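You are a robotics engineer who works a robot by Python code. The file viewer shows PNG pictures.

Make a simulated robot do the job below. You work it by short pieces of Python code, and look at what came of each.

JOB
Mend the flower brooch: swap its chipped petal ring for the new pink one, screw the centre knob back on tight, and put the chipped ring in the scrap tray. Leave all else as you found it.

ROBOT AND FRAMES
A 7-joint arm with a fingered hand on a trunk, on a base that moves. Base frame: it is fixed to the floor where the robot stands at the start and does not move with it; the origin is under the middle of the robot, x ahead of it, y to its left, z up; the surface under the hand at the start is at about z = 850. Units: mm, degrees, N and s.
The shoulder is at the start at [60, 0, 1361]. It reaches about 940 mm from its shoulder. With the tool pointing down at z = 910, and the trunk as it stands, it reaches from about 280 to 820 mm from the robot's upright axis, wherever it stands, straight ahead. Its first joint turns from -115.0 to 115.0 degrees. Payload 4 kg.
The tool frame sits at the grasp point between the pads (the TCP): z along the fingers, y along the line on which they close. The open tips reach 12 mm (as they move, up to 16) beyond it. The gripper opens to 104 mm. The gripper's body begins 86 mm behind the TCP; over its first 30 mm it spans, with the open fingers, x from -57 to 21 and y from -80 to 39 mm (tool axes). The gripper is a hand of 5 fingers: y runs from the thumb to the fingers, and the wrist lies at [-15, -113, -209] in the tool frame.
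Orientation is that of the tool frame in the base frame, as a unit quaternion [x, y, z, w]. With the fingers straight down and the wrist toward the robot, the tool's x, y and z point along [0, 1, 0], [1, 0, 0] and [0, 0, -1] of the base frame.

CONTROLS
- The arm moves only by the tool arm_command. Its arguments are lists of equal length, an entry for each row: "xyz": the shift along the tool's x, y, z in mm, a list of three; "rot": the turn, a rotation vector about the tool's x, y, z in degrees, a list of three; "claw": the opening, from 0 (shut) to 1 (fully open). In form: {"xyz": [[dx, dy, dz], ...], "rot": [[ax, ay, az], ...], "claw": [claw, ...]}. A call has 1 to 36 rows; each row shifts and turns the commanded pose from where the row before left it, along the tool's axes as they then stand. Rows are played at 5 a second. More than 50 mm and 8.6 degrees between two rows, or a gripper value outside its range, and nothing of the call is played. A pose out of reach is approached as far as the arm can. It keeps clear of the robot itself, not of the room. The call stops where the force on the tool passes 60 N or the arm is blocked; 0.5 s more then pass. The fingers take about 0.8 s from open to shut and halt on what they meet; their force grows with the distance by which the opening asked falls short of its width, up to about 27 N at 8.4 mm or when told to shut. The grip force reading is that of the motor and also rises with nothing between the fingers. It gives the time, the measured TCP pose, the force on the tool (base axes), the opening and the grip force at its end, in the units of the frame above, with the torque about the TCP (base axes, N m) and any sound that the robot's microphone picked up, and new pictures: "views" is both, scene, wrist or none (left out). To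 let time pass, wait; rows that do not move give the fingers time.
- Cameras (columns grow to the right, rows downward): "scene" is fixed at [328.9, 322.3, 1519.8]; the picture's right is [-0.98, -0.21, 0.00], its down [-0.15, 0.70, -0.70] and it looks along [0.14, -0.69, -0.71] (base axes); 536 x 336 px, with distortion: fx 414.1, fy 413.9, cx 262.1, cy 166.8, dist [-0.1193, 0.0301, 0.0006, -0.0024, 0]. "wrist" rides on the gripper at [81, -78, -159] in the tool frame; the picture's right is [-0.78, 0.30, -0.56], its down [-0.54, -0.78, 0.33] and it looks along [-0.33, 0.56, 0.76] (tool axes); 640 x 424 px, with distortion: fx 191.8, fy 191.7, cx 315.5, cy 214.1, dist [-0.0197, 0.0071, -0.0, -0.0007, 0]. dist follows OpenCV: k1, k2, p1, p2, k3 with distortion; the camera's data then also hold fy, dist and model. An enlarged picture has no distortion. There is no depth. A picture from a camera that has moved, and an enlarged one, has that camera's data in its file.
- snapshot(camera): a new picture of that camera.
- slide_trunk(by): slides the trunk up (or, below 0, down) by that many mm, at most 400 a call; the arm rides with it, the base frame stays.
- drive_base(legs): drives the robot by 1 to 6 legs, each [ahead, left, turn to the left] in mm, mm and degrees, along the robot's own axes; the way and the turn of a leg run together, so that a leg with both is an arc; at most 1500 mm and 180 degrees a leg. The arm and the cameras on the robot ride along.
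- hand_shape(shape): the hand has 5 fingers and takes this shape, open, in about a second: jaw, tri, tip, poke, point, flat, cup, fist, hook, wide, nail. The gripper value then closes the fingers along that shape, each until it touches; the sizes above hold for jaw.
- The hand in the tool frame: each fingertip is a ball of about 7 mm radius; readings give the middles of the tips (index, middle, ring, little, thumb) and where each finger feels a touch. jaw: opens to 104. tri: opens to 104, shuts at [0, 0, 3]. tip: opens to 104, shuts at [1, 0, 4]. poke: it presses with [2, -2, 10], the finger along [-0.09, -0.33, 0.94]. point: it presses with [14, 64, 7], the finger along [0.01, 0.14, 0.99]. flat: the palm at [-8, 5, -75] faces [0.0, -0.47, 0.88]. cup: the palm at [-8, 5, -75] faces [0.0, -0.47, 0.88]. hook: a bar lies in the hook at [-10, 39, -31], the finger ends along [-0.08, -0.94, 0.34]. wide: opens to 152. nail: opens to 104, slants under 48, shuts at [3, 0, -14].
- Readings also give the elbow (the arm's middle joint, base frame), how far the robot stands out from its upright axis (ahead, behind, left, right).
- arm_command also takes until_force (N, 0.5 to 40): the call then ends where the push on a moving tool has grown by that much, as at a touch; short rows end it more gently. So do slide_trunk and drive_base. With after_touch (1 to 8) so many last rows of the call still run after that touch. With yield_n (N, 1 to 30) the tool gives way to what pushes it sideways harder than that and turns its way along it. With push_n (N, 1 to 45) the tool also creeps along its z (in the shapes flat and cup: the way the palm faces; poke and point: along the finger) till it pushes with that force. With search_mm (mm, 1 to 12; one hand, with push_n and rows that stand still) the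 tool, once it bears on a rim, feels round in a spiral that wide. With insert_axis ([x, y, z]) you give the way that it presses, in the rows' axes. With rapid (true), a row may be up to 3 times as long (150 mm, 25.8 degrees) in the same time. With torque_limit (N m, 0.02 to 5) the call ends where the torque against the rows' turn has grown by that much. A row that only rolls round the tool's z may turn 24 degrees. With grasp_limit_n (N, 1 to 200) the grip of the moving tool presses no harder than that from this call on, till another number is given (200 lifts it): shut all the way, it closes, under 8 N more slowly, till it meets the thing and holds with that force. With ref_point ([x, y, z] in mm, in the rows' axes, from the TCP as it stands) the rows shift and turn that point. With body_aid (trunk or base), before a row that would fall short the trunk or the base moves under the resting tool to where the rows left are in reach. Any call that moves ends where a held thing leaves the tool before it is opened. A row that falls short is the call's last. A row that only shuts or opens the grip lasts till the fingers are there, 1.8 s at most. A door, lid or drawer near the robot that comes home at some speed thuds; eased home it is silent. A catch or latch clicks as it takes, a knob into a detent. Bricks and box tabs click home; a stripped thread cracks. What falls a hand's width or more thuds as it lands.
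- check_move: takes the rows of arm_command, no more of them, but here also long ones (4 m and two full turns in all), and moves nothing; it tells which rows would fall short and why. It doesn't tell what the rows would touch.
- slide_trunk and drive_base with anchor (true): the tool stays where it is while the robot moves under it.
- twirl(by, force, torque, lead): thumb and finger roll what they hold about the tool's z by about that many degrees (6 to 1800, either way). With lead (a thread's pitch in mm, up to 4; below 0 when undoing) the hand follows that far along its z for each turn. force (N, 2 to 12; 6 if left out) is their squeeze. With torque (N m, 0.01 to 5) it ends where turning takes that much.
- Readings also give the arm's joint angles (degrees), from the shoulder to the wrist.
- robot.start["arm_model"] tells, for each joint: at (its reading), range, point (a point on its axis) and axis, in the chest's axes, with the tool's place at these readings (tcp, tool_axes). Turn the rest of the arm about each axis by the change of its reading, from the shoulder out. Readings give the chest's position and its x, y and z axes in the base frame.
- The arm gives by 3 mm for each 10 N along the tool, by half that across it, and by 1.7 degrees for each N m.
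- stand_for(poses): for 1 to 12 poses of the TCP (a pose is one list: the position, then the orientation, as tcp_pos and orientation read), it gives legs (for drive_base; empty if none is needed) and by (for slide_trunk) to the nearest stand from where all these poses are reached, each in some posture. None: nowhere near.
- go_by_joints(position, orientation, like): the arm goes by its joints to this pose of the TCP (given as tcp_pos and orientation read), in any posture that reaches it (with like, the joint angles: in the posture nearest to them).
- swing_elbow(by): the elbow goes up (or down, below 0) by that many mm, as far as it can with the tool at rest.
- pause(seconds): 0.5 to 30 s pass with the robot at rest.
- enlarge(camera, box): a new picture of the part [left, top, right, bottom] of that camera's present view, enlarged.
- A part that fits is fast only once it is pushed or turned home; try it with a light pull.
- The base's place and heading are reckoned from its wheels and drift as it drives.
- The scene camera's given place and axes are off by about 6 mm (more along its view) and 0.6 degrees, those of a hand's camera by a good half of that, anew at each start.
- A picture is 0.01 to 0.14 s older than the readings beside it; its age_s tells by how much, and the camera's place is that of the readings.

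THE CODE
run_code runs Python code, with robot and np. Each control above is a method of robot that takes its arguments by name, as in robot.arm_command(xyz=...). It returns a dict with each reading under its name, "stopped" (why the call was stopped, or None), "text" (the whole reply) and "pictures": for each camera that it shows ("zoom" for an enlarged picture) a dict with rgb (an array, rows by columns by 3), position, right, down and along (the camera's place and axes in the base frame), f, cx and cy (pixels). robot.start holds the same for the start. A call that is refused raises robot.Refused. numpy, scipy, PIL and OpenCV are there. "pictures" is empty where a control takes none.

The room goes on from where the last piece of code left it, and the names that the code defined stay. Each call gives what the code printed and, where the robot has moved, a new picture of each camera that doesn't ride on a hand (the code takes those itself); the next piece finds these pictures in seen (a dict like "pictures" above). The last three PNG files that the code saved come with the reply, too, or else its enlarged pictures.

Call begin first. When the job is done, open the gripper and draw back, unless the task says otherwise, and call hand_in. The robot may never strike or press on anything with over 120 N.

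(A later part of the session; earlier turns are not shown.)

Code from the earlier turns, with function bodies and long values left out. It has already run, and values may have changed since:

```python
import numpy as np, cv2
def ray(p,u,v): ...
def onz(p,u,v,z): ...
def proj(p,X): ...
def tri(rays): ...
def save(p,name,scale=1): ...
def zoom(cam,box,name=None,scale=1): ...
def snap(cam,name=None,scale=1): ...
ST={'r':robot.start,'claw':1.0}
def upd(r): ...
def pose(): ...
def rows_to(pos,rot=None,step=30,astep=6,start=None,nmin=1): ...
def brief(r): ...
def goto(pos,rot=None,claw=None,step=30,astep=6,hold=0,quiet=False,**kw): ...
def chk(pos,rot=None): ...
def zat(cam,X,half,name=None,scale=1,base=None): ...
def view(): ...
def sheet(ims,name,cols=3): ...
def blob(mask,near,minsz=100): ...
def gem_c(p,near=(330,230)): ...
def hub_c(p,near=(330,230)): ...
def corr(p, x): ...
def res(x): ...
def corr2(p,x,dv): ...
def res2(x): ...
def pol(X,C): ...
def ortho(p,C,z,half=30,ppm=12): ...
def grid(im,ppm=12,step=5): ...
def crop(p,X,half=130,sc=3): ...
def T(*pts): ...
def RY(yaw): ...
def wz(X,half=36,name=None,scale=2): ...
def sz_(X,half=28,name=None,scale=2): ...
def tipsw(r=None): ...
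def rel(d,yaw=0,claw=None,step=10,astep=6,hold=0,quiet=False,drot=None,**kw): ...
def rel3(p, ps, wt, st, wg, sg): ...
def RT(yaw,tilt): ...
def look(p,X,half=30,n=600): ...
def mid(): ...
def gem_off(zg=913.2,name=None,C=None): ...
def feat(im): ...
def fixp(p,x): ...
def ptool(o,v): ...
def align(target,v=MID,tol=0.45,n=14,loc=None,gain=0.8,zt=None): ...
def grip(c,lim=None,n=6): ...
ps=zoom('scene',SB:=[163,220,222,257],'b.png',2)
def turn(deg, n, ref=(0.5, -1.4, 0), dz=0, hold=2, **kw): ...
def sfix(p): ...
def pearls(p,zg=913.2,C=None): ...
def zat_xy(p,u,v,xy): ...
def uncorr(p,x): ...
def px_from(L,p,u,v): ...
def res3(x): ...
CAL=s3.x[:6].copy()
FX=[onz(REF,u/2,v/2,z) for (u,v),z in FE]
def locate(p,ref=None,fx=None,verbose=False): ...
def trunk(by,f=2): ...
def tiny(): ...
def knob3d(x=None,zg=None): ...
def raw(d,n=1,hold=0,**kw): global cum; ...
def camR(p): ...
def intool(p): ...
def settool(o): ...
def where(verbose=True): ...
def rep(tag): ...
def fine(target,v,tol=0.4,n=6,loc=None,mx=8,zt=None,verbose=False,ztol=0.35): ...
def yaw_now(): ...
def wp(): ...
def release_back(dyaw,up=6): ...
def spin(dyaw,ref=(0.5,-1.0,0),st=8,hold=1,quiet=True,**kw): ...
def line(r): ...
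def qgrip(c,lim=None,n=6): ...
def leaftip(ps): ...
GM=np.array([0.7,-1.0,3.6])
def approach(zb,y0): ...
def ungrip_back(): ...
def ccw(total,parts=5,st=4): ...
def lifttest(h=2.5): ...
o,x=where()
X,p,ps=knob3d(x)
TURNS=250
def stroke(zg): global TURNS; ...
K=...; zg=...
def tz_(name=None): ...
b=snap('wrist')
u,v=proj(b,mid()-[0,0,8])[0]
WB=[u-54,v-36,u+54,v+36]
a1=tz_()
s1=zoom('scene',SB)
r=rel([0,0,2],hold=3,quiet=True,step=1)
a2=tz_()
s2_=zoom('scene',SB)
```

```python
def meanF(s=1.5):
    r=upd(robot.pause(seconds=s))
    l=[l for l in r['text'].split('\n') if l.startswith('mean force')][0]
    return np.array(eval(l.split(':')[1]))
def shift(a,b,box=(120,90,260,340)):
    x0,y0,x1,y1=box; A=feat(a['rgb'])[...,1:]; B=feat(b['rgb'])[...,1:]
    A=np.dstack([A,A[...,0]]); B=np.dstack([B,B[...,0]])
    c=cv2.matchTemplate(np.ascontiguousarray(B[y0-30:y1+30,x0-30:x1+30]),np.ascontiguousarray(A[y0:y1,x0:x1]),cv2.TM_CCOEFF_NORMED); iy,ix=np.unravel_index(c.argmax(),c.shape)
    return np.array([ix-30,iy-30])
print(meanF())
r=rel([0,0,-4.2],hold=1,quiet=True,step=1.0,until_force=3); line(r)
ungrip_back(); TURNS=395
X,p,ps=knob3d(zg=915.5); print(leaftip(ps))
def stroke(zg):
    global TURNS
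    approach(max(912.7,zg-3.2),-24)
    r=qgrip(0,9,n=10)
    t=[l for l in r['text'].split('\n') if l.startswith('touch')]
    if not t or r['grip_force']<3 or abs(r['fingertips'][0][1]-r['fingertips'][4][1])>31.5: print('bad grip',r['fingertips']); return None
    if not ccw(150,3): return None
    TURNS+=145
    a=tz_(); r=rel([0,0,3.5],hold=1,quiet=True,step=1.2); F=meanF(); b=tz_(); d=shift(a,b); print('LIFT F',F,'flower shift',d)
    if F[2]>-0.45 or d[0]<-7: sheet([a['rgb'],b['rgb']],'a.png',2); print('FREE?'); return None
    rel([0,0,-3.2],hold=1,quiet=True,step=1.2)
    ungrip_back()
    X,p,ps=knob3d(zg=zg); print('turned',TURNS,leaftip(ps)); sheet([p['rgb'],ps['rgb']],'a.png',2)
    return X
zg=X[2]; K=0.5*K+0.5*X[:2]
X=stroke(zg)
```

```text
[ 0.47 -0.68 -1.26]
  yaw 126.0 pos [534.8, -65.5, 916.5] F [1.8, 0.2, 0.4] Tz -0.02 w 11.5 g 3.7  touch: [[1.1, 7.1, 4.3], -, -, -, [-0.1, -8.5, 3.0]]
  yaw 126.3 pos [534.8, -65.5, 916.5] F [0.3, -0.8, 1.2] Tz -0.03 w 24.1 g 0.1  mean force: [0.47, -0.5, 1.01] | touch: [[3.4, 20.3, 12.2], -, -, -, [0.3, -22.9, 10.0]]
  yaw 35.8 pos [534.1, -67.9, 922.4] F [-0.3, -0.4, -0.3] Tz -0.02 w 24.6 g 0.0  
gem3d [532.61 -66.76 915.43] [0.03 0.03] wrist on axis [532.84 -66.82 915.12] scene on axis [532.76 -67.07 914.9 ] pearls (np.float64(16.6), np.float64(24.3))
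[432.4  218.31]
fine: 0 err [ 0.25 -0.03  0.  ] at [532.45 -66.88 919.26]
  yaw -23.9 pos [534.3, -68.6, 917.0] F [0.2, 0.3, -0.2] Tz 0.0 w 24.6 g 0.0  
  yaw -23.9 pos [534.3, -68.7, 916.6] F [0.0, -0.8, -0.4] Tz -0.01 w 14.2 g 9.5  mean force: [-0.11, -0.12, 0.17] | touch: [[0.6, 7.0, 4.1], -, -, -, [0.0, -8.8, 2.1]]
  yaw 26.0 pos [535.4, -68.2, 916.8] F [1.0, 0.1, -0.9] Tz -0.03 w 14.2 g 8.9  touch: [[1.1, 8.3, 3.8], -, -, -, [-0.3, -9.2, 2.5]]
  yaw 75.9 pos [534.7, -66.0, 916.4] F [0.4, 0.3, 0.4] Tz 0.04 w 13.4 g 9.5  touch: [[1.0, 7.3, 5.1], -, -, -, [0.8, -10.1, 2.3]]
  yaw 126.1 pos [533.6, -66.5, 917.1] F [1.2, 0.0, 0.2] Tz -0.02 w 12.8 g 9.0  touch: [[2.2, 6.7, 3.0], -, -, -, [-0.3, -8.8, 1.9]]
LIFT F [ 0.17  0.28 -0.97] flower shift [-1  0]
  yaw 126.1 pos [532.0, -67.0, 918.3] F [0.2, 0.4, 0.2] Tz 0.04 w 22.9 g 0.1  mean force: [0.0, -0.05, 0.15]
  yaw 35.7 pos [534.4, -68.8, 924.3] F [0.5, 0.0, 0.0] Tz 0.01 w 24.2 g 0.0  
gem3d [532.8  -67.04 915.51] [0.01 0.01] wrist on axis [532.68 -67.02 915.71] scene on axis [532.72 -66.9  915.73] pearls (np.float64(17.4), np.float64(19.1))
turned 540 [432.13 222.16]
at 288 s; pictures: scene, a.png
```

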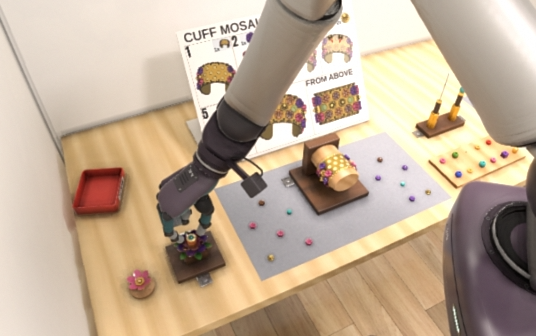

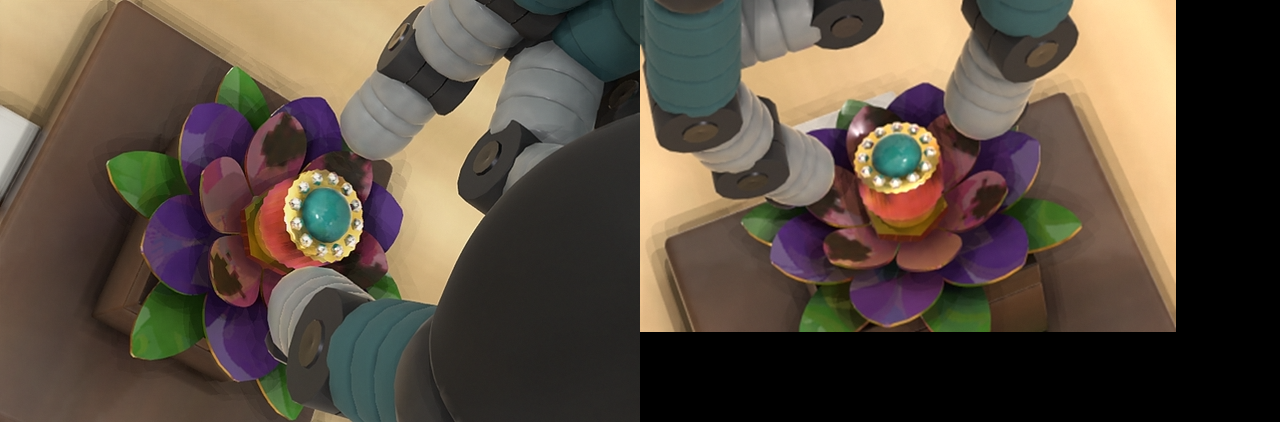

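```python
for k in range(3):
    zg=X[2]; K=0.5*K+0.5*X[:2]
    X=stroke(zg)
    if X is None: break
print(ST['r']['elbow'],ST['r']['joint angles'])
```

```text
fine: 0 err [-0.05  0.15  0.  ] at [532.8  -67.12 920.19]
  yaw -23.7 pos [534.2, -68.0, 916.4] F [0.2, -0.5, 0.3] Tz 0.03 w 24.2 g 0.1  
  yaw -23.8 pos [534.2, -68.1, 916.0] F [0.2, 0.0, 0.2] Tz 0.01 w 14.8 g 8.6  mean force: [0.11, -0.19, 0.13] | touch: [[2.0, 6.6, 3.7], -, -, -, [-0.6, -9.6, 2.0]]
  yaw 26.1 pos [534.8, -68.3, 916.9] F [1.1, -1.0, 0.0] Tz -0.05 w 13.8 g 8.8  touch: [[1.7, 6.9, 3.9], -, -, -, [0.9, -8.8, 3.0]]
  yaw 75.7 pos [534.9, -66.8, 916.6] F [-0.3, 0.0, -0.4] Tz 0.02 w 14.1 g 9.4  touch: [[0.9, 7.0, 4.7], -, -, -, [0.2, -9.0, 1.5]]
  yaw 125.9 pos [531.8, -64.6, 917.6] F [0.7, 0.2, -0.1] Tz -0.04 w 12.1 g 9.3  touch: [[0.9, 8.2, 4.6], -, -, -, [0.8, -9.0, 3.6]]
LIFT F [-0.52  0.2  -1.05] flower shift [-2  1]
  yaw 125.7 pos [533.5, -65.4, 916.8] F [-0.3, 0.3, 0.5] Tz 0.02 w 22.5 g 0.1  mean force: [0.13, 0.0, 0.3]
  yaw 36.6 pos [535.2, -67.0, 923.5] F [0.5, -0.5, 0.1] Tz 0.01 w 23.6 g 0.0  
gem3d [532.86 -66.94 915.88] [0.06 0.06] wrist on axis [532.76 -66.94 916.14] scene on axis [532.82 -66.93 915.83] pearls (np.float64(15.4), np.float64(24.4))
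turned 685 [432.11 224.6 ]
fine: 1 err [0.37 0.14 0.  ] at [532.44 -67.1  920.41]
  yaw -23.5 pos [532.8, -67.6, 915.3] F [1.0, -1.0, 0.0] Tz 0.01 w 23.6 g 0.1  
  yaw -23.5 pos [533.1, -67.7, 915.3] F [0.2, 0.0, 0.5] Tz 0.01 w 11.5 g 3.9  mean force: [0.87, -0.44, 0.09] | touch: [[-3.2, 16.4, 11.6], -, -, -, [0.2, -9.2, 2.6]]
stop: stopped in row 11: the held thing left the tool; the commanded pose is now the measured one | pos [537.2, -70.2, 916.6] rv [-0.08 -0.08 11.03] F [2.0, -2.1, -0.3] T [-0.04, -0.03, -0.03] w 12.2 g 8.3
    touch: [[2.8, 16.4, 9.9], -, -, -, [2.5, -7.4, 3.1]]
    joints allow a turn about the tool's z of: [220.0, -320.0]
    stopped in row 11: the held thing left the tool; the commanded pose is now the measured one
  yaw 11.0 pos [537.2, -70.2, 916.6] F [2.0, -2.1, -0.3] Tz -0.03 w 12.2 g 8.3 stopped in row 11: the held thing left the tool; the commanded pose is now the measured one touch: [[2.8, 16.4, 9.9], -, -, -, [2.5, -7.4, 3.1]]
[319.3, -40.2, 1452.6] [8.4, 48.2, -9.2, 112.0, -54.6, -25.7, 35.0]
at 324 s; pictures: scene, a.png
```

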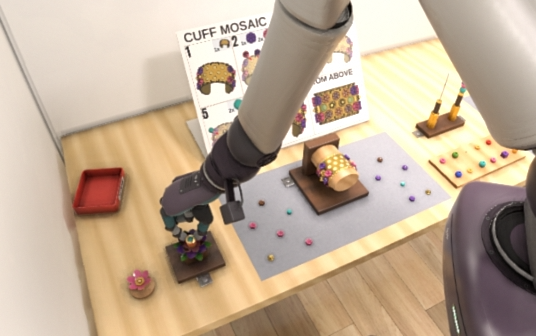

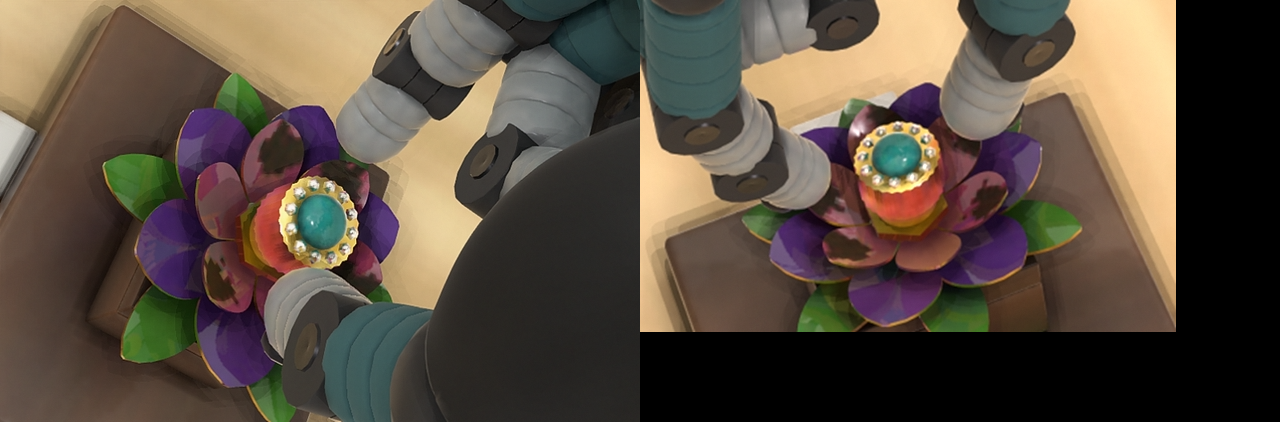

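```python
a=tz_(); s1=zoom('scene',SB)
qgrip(0.23,n=6)
r=rel([0,0,9],quiet=True,step=3); line(r)
r=spin(36-yaw_now(),ref=(GM[0],GM[1],0)); line(r)
X,p,ps=knob3d(zg=916); print(leaftip(ps))
sheet([a['rgb'],p['rgb'],s1['rgb'],ps['rgb']],'a.png',2)
print(ST['r']['elbow'],ST['r']['joint angles'],ST['r']['chest position'])
```

```text
yaw 10.6 pos [533.9, -70.3, 916.2] F [0.3, 0.1, 0.0] Tz 0.0 w 24.3 g 0.0  mean force: [0.65, -0.67, 0.09]
  yaw 10.6 pos [536.4, -69.2, 925.3] F [0.0, 0.0, 0.3] Tz -0.04 w 24.3 g 0.0  
  yaw 36.0 pos [534.9, -68.2, 925.2] F [0.4, -0.5, 0.0] Tz 0.0 w 24.3 g 0.1  
gem3d [532.97 -66.71 916.15] [0.13 0.13] wrist on axis [532.85 -66.72 916.54] scene on axis [532.99 -66.86 915.75] pearls (np.float64(4.8), np.float64(25.6))
[431.06 213.58]
[315.3, -72.4, 1448.1] [15.9, 49.0, -5.9, 105.1, -92.8, -34.1, 45.9] [1.7, 1.0, 1219.6]
at 329 s; pictures: scene, a.png
```

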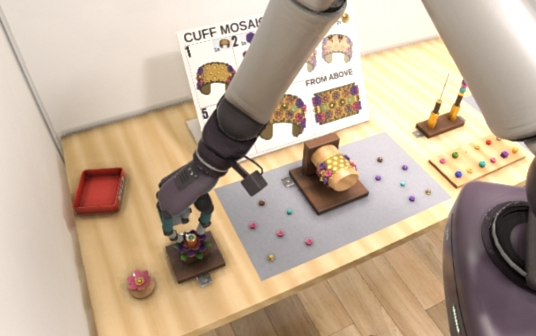

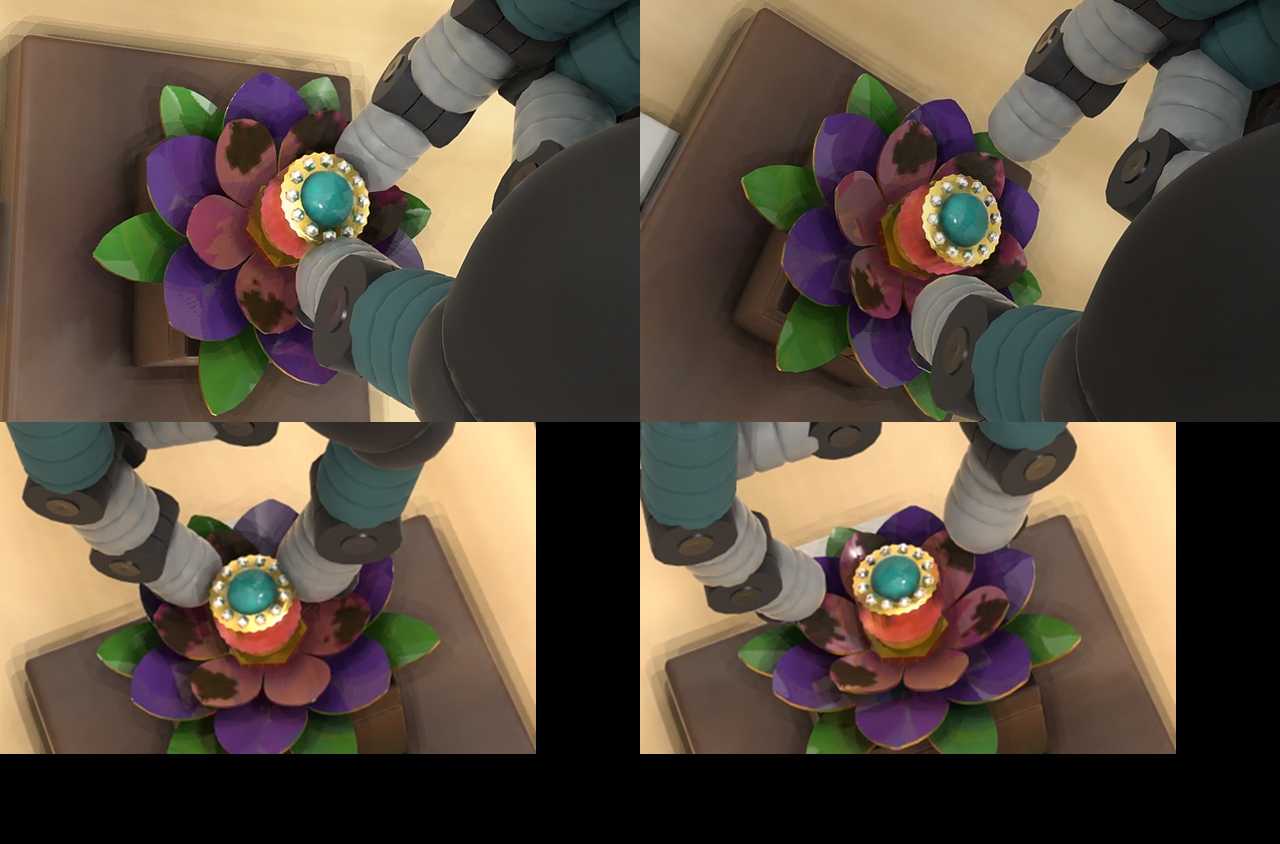

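```python
def touches(r):
    t=[l for l in r['text'].split('\n') if l.startswith('touch')]
    if not t: return [None,None]
    v=eval(t[0].split(':')[1].replace('-,','None,').replace(', -]',', None]')); return [v[0],v[4]]
def gemloc(zg):
    # hand pose from the gem's ray and both z readings
    def loc(verbose=False):
        p=tz_(); zr=p['tcp'][2]; p=settool(p); dz=0.5*(zr-p['tcp'][2]); p['position']=p['position']+[0,0,dz]
        u,v,_=gem_c(p,proj(p,np.r_[K,zg])[0]); X=onz(p,u,v,zg); p['position']=p['position']+np.r_[K-X[:2],0]
        return settool(p),None
    return loc
def take_knob(zg,y0,lim,below=2.7):
    if abs(y0-yaw_now())>1: spin(y0-yaw_now(),ref=(GM[0],GM[1],0))
    for k in range(3):
        loc=gemloc(zg) if y0!=36 else where
        fine(K,GM,loc=loc,tol=0.6,n=3)
        fine(K,GM,loc=loc,zt=zg-below+0.3*k,tol=0.6,ztol=0.5,n=4)
        r=qgrip(0,lim,n=10); t=touches(r)
        if all(a is not None and a[2]<7 and abs(a[1])<12 for a in t): return True
        print('bad grip'); qgrip(0.22,n=5); rel([0,0,4],quiet=True)
    return False
def stroke(zg):
    global TURNS
    if not take_knob(zg,-24,8): return None
    if not ccw(150,3): return None
    TURNS+=145
    a=tz_(); r=rel([0,0,3.5],hold=1,quiet=True,step=1.2); F=meanF(); b=tz_(); d=shift(a,b); print('LIFT F',F,'flower shift',d)
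    if F[2]>-0.45 or d[0]<-7: sheet([a['rgb'],b['rgb']],'a.png',2); print('FREE?'); return None
    rel([0,0,-3.2],hold=1,quiet=True,step=1.2)
    ungrip_back()
    X,p,ps=knob3d(zg=zg); print('turned',TURNS,leaftip(ps)); sheet([p['rgb'],ps['rgb']],'a.png',2)
    return X
TURNS=705
for k in range(2):
    zg=X[2]; K=0.5*K+0.5*X[:2]
    X=stroke(zg)
    if X is None: break
print(ST['r']['elbow'],ST['r']['joint angles'])
```

```text
fine: 2 err [ 0.18 -0.53  0.  ] at [532.71 -66.3  922.95]
fine: 2 err [-0.07  0.09  0.11] at [532.96 -66.92 913.33]
  yaw -24.1 pos [533.6, -66.7, 917.4] F [0.3, 0.4, 0.6] Tz 0.0 w 12.6 g 8.1  mean force: [-0.05, -0.04, 0.22] | touch: [[1.3, 8.9, 4.4], -, -, -, [0.7, -8.9, 2.9]]
  yaw 25.7 pos [534.0, -69.3, 916.8] F [-0.4, -0.1, 0.0] Tz -0.01 w 12.6 g 8.2  touch: [[0.2, 8.1, 3.5], -, -, -, [1.8, -7.9, 2.7]]
  yaw 76.2 pos [534.3, -67.5, 917.0] F [-0.5, 1.7, -0.2] Tz 0.0 w 12.1 g 7.8  touch: [[0.0, 7.8, 3.8], -, -, -, [1.2, -8.3, 3.0]]
  yaw 126.3 pos [533.7, -67.1, 916.1] F [0.3, -0.3, -1.1] Tz -0.03 w 12.2 g 7.9  touch: [[-0.2, 7.9, 3.6], -, -, -, [1.0, -8.2, 2.8]]
LIFT F [ 0.02  0.05 -0.99] flower shift [-1 -4]
  yaw 126.4 pos [534.7, -65.7, 919.6] F [0.4, 0.2, -0.3] Tz 0.04 w 21.6 g 0.0  mean force: [0.09, -0.11, -0.09]
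  yaw 36.0 pos [535.6, -67.9, 924.3] F [0.5, -0.6, 0.1] Tz 0.01 w 21.6 g 0.1  
gem3d [532.7  -66.9  916.55] [0.06 0.06] wrist on axis [532.86 -66.95 916.4 ] scene on axis [532.69 -66.94 916.43] pearls (np.float64(26.8), np.float64(24.6))
turned 850 [431.4  221.65]
fine: 0 err [-0.48  0.09  0.  ] at [533.28 -66.96 920.38]
fine: 2 err [-0.23  0.28 -0.23] at [533.03 -67.15 914.08]
  yaw -24.1 pos [534.0, -67.8, 916.7] F [0.4, -0.1, 0.5] Tz 0.03 w 10.9 g 8.1  mean force: [0.16, -0.11, 0.15] | touch: [[0.1, 8.8, 4.0], -, -, -, [1.1, -8.9, 3.1]]
  yaw 25.9 pos [534.4, -68.3, 918.1] F [-0.1, -0.8, -0.4] Tz -0.03 w 10.9 g 8.0  touch: [[0.6, 7.9, 3.7], -, -, -, [1.4, -8.5, 3.0]]
  yaw 75.5 pos [534.5, -66.5, 917.5] F [1.0, -1.5, 1.9] Tz -0.05 w 10.9 g 7.8  touch: [[1.2, 6.6, 3.7], -, -, -, [0.8, -8.5, 2.7]]
  yaw 125.9 pos [533.8, -66.4, 918.7] F [0.3, 0.2, 0.0] Tz 0.02 w 10.8 g 7.7  touch: [[0.9, 6.9, 4.0], -, -, -, [1.7, -8.0, 2.9]]
LIFT F [ 0.39  0.   -0.83] flower shift [-1  0]
  yaw 126.0 pos [531.7, -67.5, 918.6] F [-0.1, 0.1, -0.3] Tz -0.03 w 20.5 g 0.1  mean force: [0.11, -0.16, 0.05]
  yaw 36.1 pos [535.5, -66.6, 925.0] F [0.7, -0.4, -0.1] Tz -0.01 w 20.5 g 0.1  
gem3d [532.71 -66.87 916.58] [0.01 0.01] wrist on axis [532.79 -66.89 916.47] scene on axis [532.72 -66.91 916.52] pearls (np.float64(23.6), np.float64(22.6))
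turned 995 [432.33 221.25]
[319.4, -55.6, 1445.7] [12.4, 49.5, -10.1, 105.1, -90.5, -36.7, 45.6]
at 380 s; pictures: scene, a.png
```

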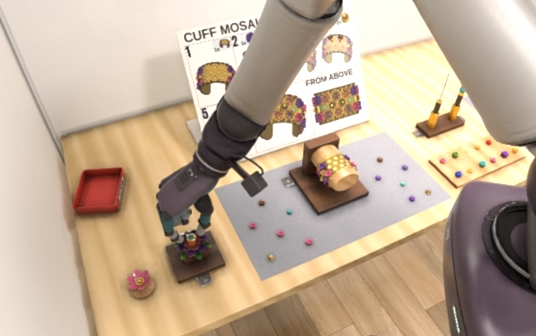

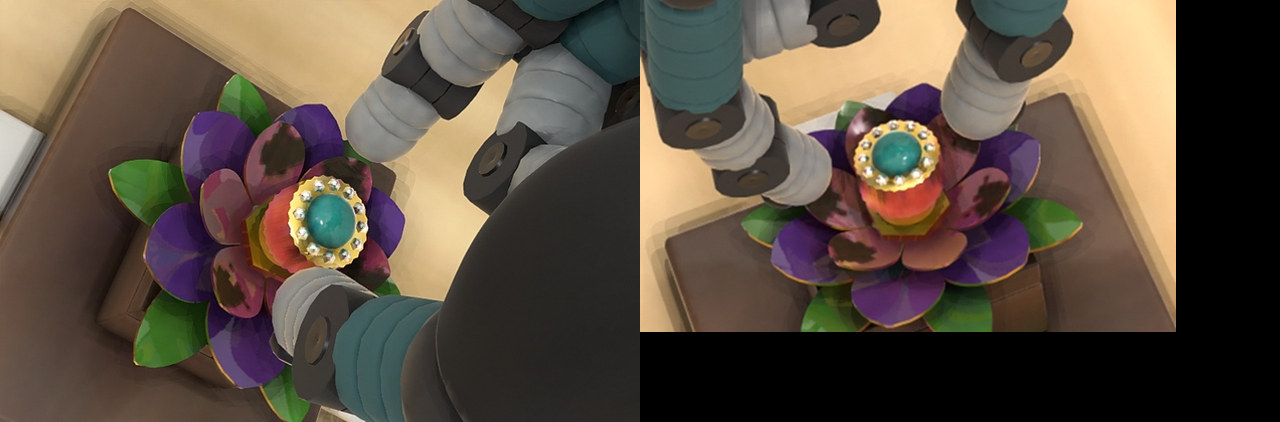

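```python
def line(r):
    t=touches(r); ex=[l for l in r['text'].split('\n') if any(w in l for w in ('sound','click','crack','thud','heard'))]
    print('  yaw',round(yaw_now()),r['tcp_pos'],'F',r['contact_force'],'Tz',r['wrist_torque'][2],'w',r['width'],'g',r['grip_force'],r['stopped'] or '',t if t!=[None,None] else '',' '.join(ex))
for k in range(3):
    zg=X[2]; K=0.5*K+0.5*X[:2]
    X=stroke(zg)
    if X is None: break
```

```text
fine: 1 err [ 0.04 -0.49  0.  ] at [532.71 -66.38 919.9 ]
fine: 4 err [-0.22  0.29 -0.16] at [532.97 -67.16 914.04]
  yaw -24 [534.8, -68.1, 917.7] F [1.5, -0.8, 0.3] Tz 0.02 w 11.0 g 8.1  [[1.3, 7.0, 4.1], [0.1, -9.0, 3.4]] 
  yaw 26 [536.6, -68.7, 917.6] F [0.1, -0.4, -0.2] Tz -0.04 w 10.0 g 8.1  [[1.2, 7.9, 3.8], [0.9, -9.3, 3.2]] 
  yaw 76 [535.0, -66.2, 918.0] F [0.1, 0.4, 0.3] Tz 0.01 w 10.6 g 8.5  [[1.2, 6.9, 3.4], [-0.3, -8.6, 3.8]] 
  yaw 126 [535.2, -65.2, 917.3] F [0.4, 0.1, -0.2] Tz -0.01 w 10.7 g 8.5  [[0.4, 7.0, 3.8], [-0.2, -9.4, 3.8]] 
LIFT F [ 0.27 -0.19 -0.95] flower shift [1 0]
  yaw 126 [534.1, -66.3, 919.6] F [-0.4, -1.3, -0.1] Tz 0.02 w 21.3 g 0.0   
  yaw 36 [534.6, -67.5, 925.8] F [0.1, -0.2, -0.4] Tz -0.01 w 21.2 g 0.1   
gem3d [533.06 -66.72 916.81] [0.02 0.02] wrist on axis [532.79 -66.68 917.27] scene on axis [533.04 -66.71 916.8 ] pearls (np.float64(21.2), np.float64(23.5))
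turned 1140 [429.34 229.98]
fine: 0 err [-0.   -0.13  0.  ] at [532.91 -66.67 921.37]
fine: 4 err [-0.2  -0.64 -0.18] at [533.1  -66.16 914.3 ]
  yaw -24 [534.2, -67.5, 917.4] F [0.5, 0.5, -0.3] Tz -0.01 w 10.9 g 8.2  [[0.8, 7.2, 3.4], [0.7, -9.2, 3.0]] 
  yaw 26 [537.1, -67.9, 918.0] F [-0.3, 0.4, -0.3] Tz 0.02 w 9.1 g 8.1  [[0.9, 7.3, 4.1], [0.1, -9.0, 2.8]] 
  yaw 76 [534.0, -65.0, 917.4] F [0.1, 1.0, 1.5] Tz 0.02 w 8.3 g 8.5  [[0.7, 6.9, 4.3], [0.2, -8.9, 3.1]] 
  yaw 126 [534.5, -66.7, 917.3] F [-1.7, 0.7, 1.2] Tz -0.01 w 8.2 g 8.2  [[0.9, 7.0, 5.4], [-0.5, -8.1, 2.6]] 
LIFT F [-0.36  0.14 -0.71] flower shift [-1  2]
  yaw 126 [534.8, -66.0, 919.1] F [0.0, -0.2, -0.9] Tz 0.02 w 22.1 g 0.1   
  yaw 36 [536.0, -67.5, 925.6] F [0.1, 0.1, -0.4] Tz -0.01 w 22.1 g 0.1   
gem3d [533.3  -66.91 917.07] [0. 0.] wrist on axis [532.9  -66.84 917.69] scene on axis [533.16 -66.65 917.48] pearls (np.float64(20.9), np.float64(18.5))
turned 1285 [427.42 232.04]
fine: 1 err [-0.07  0.28  0.  ] at [533.17 -67.14 920.39]
fine: 3 err [-0.07 -0.12  0.02] at [533.17 -66.73 914.35]
  yaw -24 [534.8, -67.4, 917.9] F [-0.1, -0.4, 0.1] Tz -0.04 w 10.5 g 8.0  [[0.8, 7.3, 4.3], [0.2, -7.8, 2.6]] 
  yaw 26 [535.2, -67.1, 918.0] F [0.9, 0.1, -1.2] Tz 0.01 w 10.5 g 8.0  [[1.7, 8.0, 3.8], [0.1, -7.4, 2.9]] 
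  yaw 76 [534.9, -66.7, 916.9] F [-0.2, -0.4, 0.2] Tz 0.0 w 10.5 g 8.9  [[1.1, 8.5, 3.8], [-0.2, -8.0, 3.3]] 
  yaw 126 [534.8, -66.3, 917.3] F [0.3, 0.6, 0.4] Tz 0.01 w 9.6 g 7.4  [[1.1, 8.2, 4.0], [0.7, -9.8, 3.1]] 
LIFT F [ 0.25  0.28 -0.16] flower shift [-3  3]
FREE?
at 454 s; pictures: scene, a.png
```

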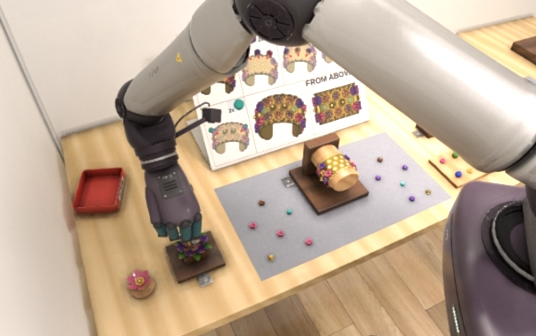

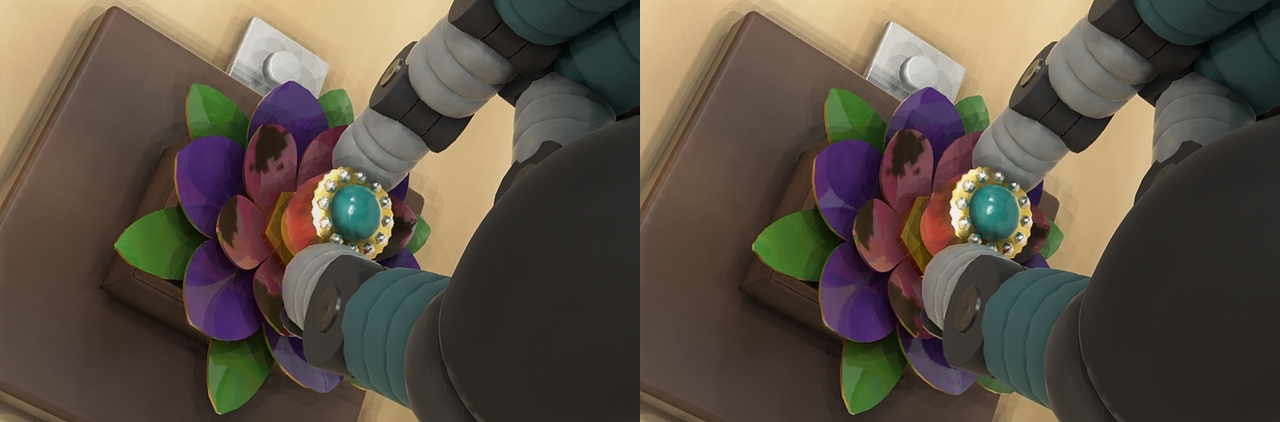

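```python
a=tz_(); s1=zoom('scene',SB)
r=rel([0,0,3],hold=1,quiet=True,step=1.0); F=meanF(); b=tz_(); s2_=zoom('scene',SB); print(F,shift(a,b),leaftip(s1),leaftip(s2_))
sheet([a['rgb'],b['rgb'],s1['rgb'],s2_['rgb']],'a.png',2)
```

```text
[ 0.22 -0.07 -0.44] [-9  5] [429.43 233.05] [429.38 233.1 ]
at 456 s; pictures: scene, a.png
```

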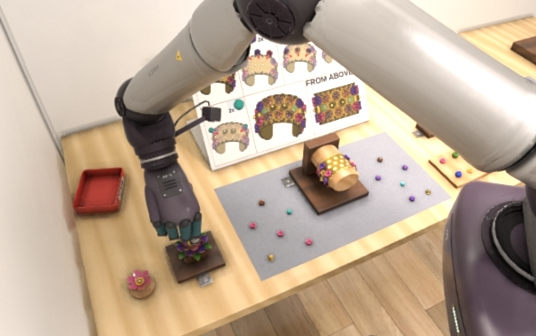

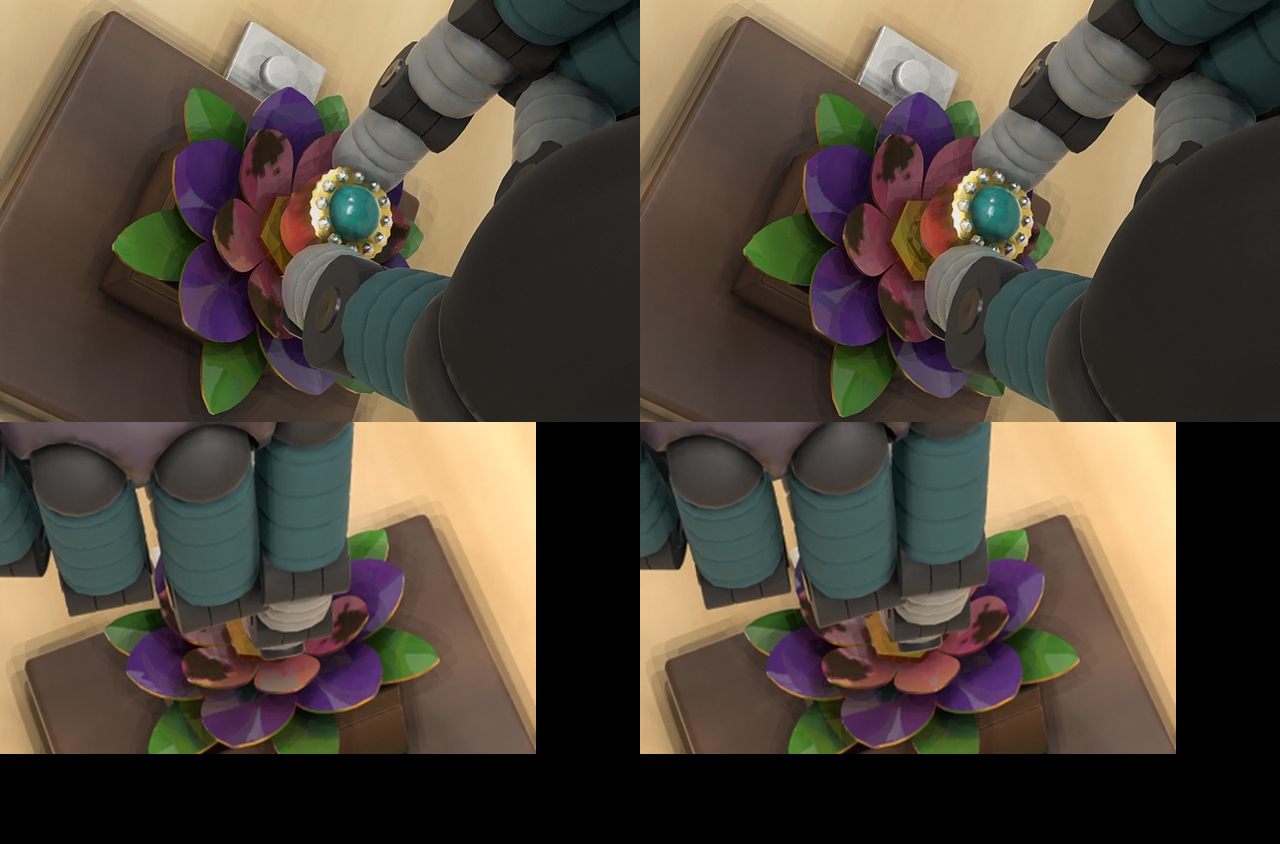

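```python
r=rel([0,0,8],quiet=True,step=1.5); line(r)
r=rel([0,0,22],quiet=True,step=5); line(r)
r=spin(36-yaw_now(),st=5); line(r)
o,x=where()
p=fixp(wz([533,-67,905]),x); save(p,'a.png',2); ps=zoom('scene',[163,205,222,257],'b.png',2)
```

```text
yaw 126 [534.7, -65.9, 932.5] F [-0.3, -0.2, 0.1] Tz 0.01 w 9.7 g 8.0  [[1.4, 7.0, 3.9], [0.1, -8.9, 3.0]] 
  yaw 126 [534.4, -65.9, 953.5] F [0.0, -0.2, -0.4] Tz -0.01 w 9.7 g 8.2  [[0.9, 6.7, 4.1], [0.1, -8.6, 2.7]] 
  yaw 36 [534.8, -67.5, 953.4] F [0.1, 0.4, -0.4] Tz 0.02 w 8.5 g 7.6  [[0.9, 7.9, 4.7], [0.3, -8.7, 4.1]] 
8 feat, corr [ 0.05 -1.28  0.22 -0.12  0.    0.14] rms 0.06
tcp true [534.21 -67.25 953.48] read [534.8 -67.5 953.4] rv [-0.03  0.08 36.51]
at 464 s; pictures: scene, a.png, b.png
```

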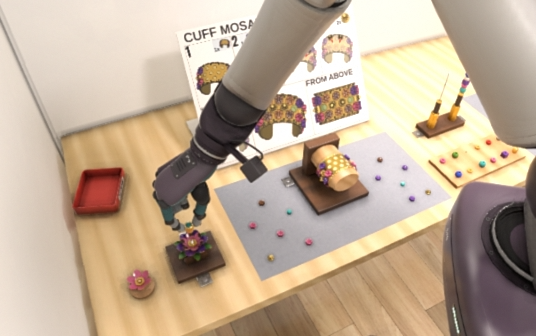

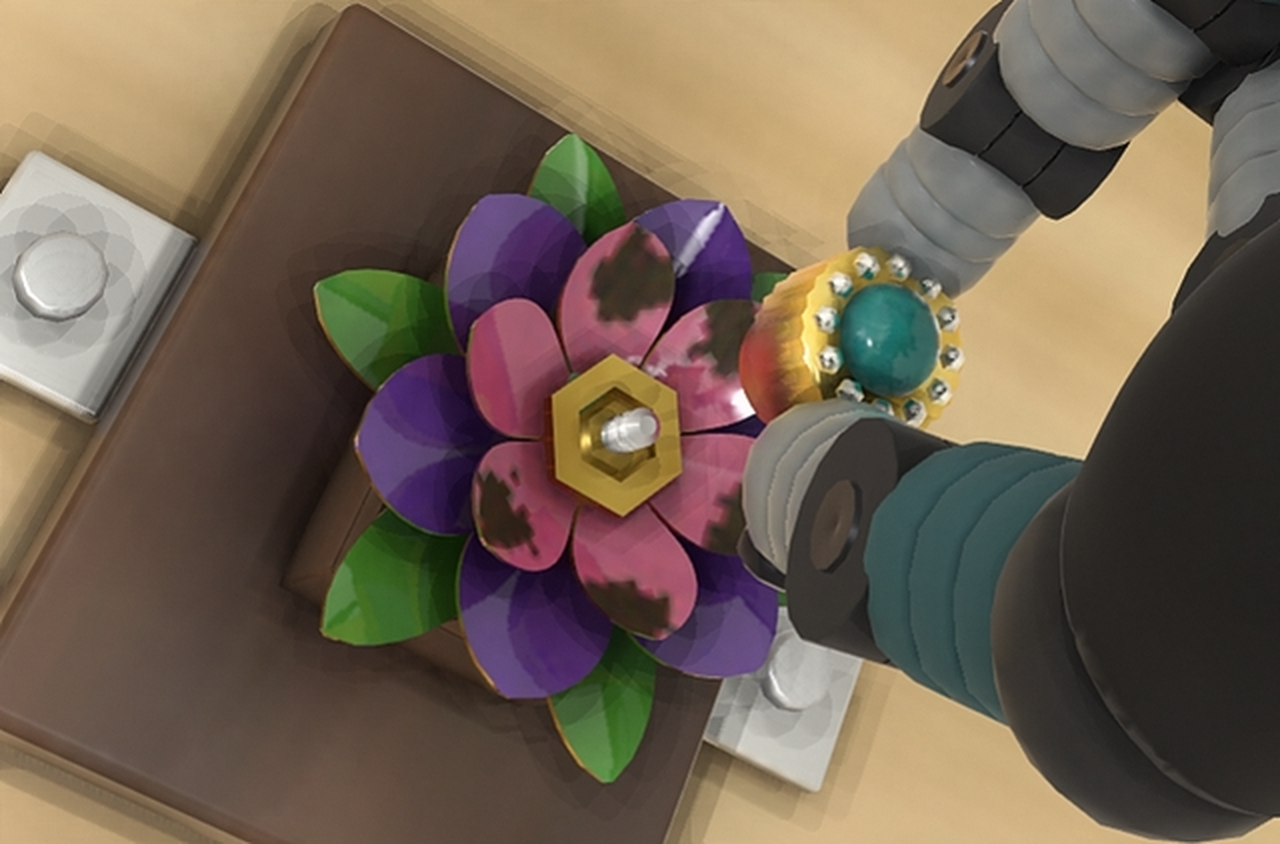

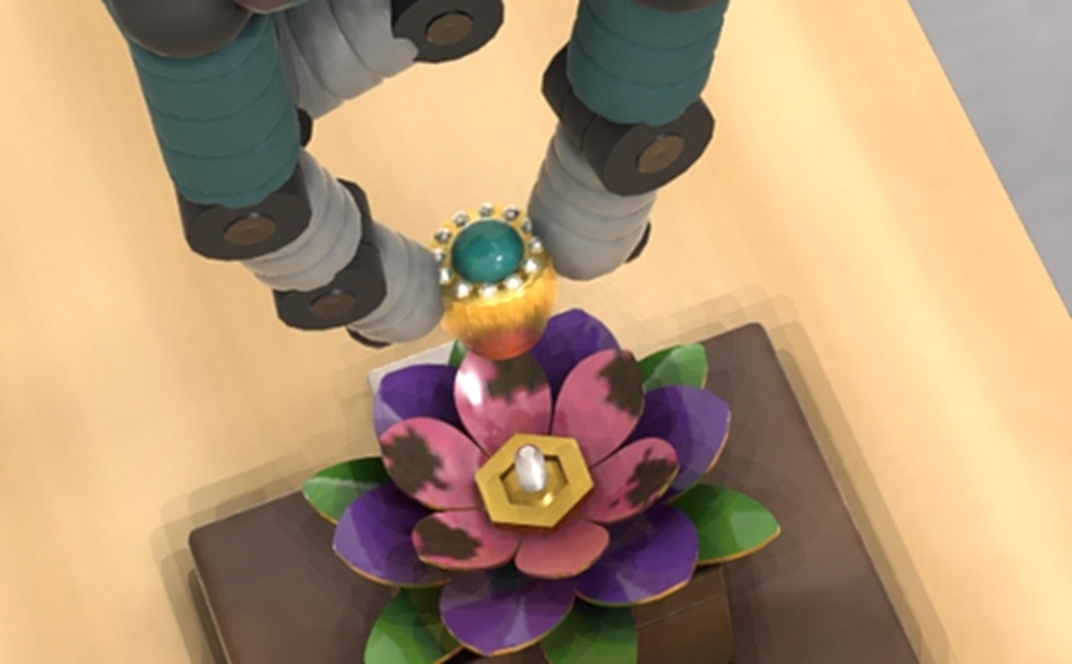

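```python
psf=sfix(ps)
print('stud top',tri([ray(p,644/2,426/2),ray(psf,528/2,454/2)]))
print('hub centre',tri([ray(p,617/2,436/2),ray(psf,535/2,481/2)]))
print('gem',tri([ray(p,890/2,338/2),ray(psf,487/2,250/2)]), ptool(o,GM))
PRE_P,PRE_S=p,psf
KT=np.array([592.,-152.])
goto([540,-75,965],None,step=8,quiet=True)
r=goto([KT[0],KT[1],960],None,step=12); r=goto([KT[0],KT[1],876],None,step=10)
r=rel([0,0,-14],step=0.6,until_force=2.0); 
print(meanF(1))
a=tz_(); s1=sz_([KT[0],KT[1],862],half=20)
sheet([a['rgb'],s1['rgb']],'a.png',2)
```

```text
stud top (array([533.2 , -67.49, 904.47]), [0.11795283134462642, 0.11795283134448392])
hub centre (array([533.18, -67.55, 897.83]), [0.3194481517121507, 0.31944815171217145])
gem (array([532.33, -67.  , 953.33]), [0.31499199051713805, 0.3149919905169831]) [532.98 -67.29 949.88]
stop: None | pos [591.0, -152.8, 959.7] rv [ 0.    0.16 36.51] F [0.4, 1.1, -0.2] T [0.03, -0.02, 0.0] w 9.0 g 7.7
    touch: [[1.0, 6.9, 4.0], -, -, -, [-1.0, -10.9, 3.5]]
    joints allow a turn about the tool's z of: [230.0, -290.0]
stop: None | pos [593.4, -150.9, 876.1] rv [ 0.    0.   36.25] F [0.4, -0.1, -0.1] T [-0.02, -0.02, -0.02] w 9.6 g 8.1
    touch: [[1.5, 6.5, 3.5], -, -, -, [0.5, -8.9, 2.8]]
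    joints allow a turn about the tool's z of: [230.0, -290.0]
stop: stopped in row 20: the force on the tool changed by as much as was asked; the commanded pose now lies on the row's line, as far along as the tool got | pos [593.4, -151.7, 866.9] rv [ 0.    0.   36.41] F [0.3, -0.5, 0.9] T [-0.01, -0.01, -0.03] w 8.7 g 7.6
    touch: [[1.3, 7.3, 4.2], -, -, -, [-0.4, -9.3, 2.8]]
    joints allow a turn about the tool's z of: [230.0, -290.0]
    stopped in row 20: the force on the tool changed by as much as was asked; the commanded pose now lies on the row's line, as far along as the tool got
[-0.01 -0.13  0.76]
at 474 s; pictures: scene, a.png
```

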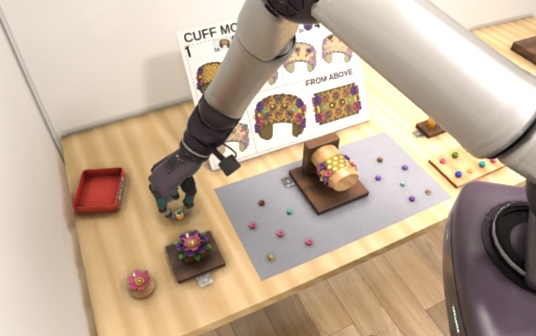

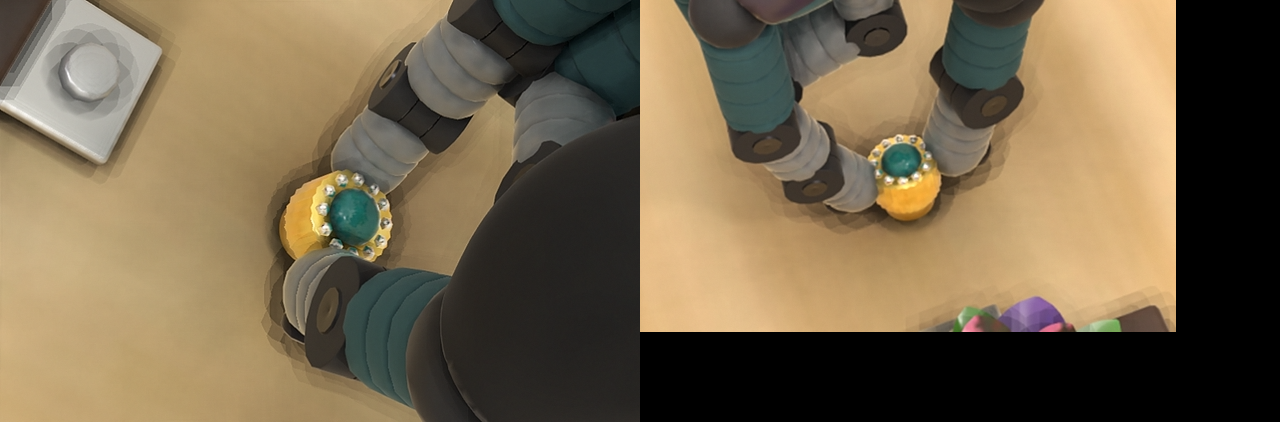

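```python
for c in (0.12,0.16,0.2,0.25): qgrip(c,n=2)
a=tz_()
r=rel([0,0,25],step=4,hold=1)
b=tz_(); s1=sz_([KT[0],KT[1],862],half=20)
u,v,_=gem_c(b,proj(b,[KT[0],KT[1],866])[0]); print(onz(b,u,v,866.1))
u,v,_=gem_c(a,proj(a,[KT[0],KT[1],866])[0]); print(onz(a,u,v,866.1))
sheet([b['rgb'],s1['rgb']],'a.png',2)
```

```text
yaw 36 [593.3, -151.7, 867.0] F [-0.6, 0.0, 0.1] Tz 0.0 w 11.5 g 0.1  [[1.1, 6.9, 4.2], None] 
  yaw 36 [593.3, -151.8, 866.8] F [0.2, -0.4, 0.3] Tz 0.0 w 13.8 g 0.0   
  yaw 36 [593.4, -151.8, 866.8] F [0.4, 0.9, 0.0] Tz 0.0 w 17.1 g 0.0   
  yaw 36 [593.4, -151.8, 866.8] F [0.3, -0.2, 0.1] Tz 0.03 w 22.2 g 0.0   
stop: None | pos [592.9, -151.9, 890.9] rv [ 0.    0.   36.41] F [-0.1, -0.5, -0.3] T [0.0, 0.04, -0.01] w 22.2 g 0.0
    joints allow a turn about the tool's z of: [230.0, -290.0]
[ 593.24 -151.79  866.1 ]
[ 591.91 -150.64  866.1 ]
at 480 s; pictures: scene, a.png
```

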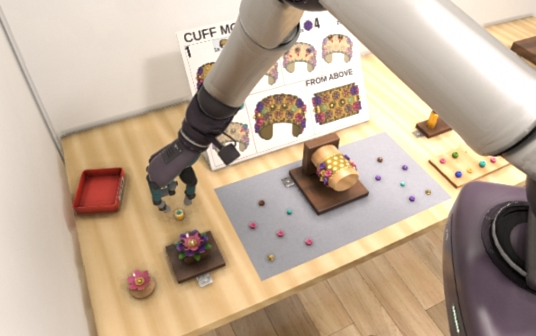

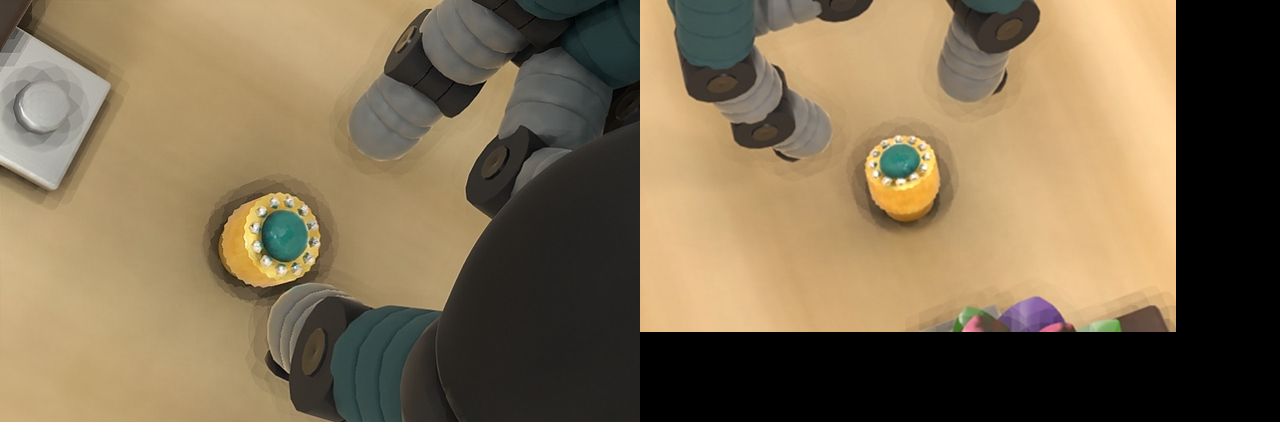

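```python
def hexphase(p,pts,z):
    X=np.array([onz(p,u,v,z) for u,v in pts]); c=X.mean(0); d=X-c
    a=np.arctan2(d[:,1],d[:,0]); return np.degrees(np.angle(np.exp(6j*a).sum()))/6, np.hypot(d[:,0],d[:,1]).mean(), c
print(hexphase(PRE_P,np.array([(613,354),(678,393),(682,474),(625,517),(556,477),(552,396)])/2,898.2))
KT=np.array([592.6,-151.2])
goto([590,-145,950],None,step=15,quiet=True)
r=goto([534.5,-67.5,945],RY(3),claw=0.52,step=15,hold=2); print(r['fingertips'],r['joint angles'])
r=goto([534.5,-67.5,925],RY(3),step=8,hold=1)
REF3=wz([520,-75,875],half=80,name='a.png')
print(2*proj(REF3,FX))
```

```text
(np.float64(4.998225641868358), np.float64(8.399688363299425), array([533.54, -67.57, 898.2 ]))
stop: None | pos [534.0, -66.7, 944.7] rv [-0.16 -0.16  2.92] F [0.0, -0.3, -0.2] T [0.02, -0.01, -0.04] w 53.1 g 0.1
    mean force: [-0.2, -0.24, 0.11]
    joints allow a turn about the tool's z of: [220.0, -330.0]
[[-0.5, 35.2, 3.8], [-9.3, -4.2, -46.6], [-25.1, -7.0, -56.4], [-37.0, -7.7, -62.1], [0.3, -35.3, 2.9]] [-1.7, 44.2, -18.0, 115.0, -50.4, -24.2, 43.9]
stop: None | pos [535.5, -68.5, 926.1] rv [0.32 0.   3.08] F [-0.3, -0.5, 0.1] T [0.01, 0.01, -0.02] w 53.1 g 0.1
    joints allow a turn about the tool's z of: [220.0, -330.0]
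[[433.28 189.95]
 [455.84 601.53]
 [775.33 518.63]
 [329.57 346.98]
 [334.94 461.12]
 [379.99 395.15]
 [432.22 339.92]
 [437.16 440.48]]
at 485 s; pictures: scene, a.png
```

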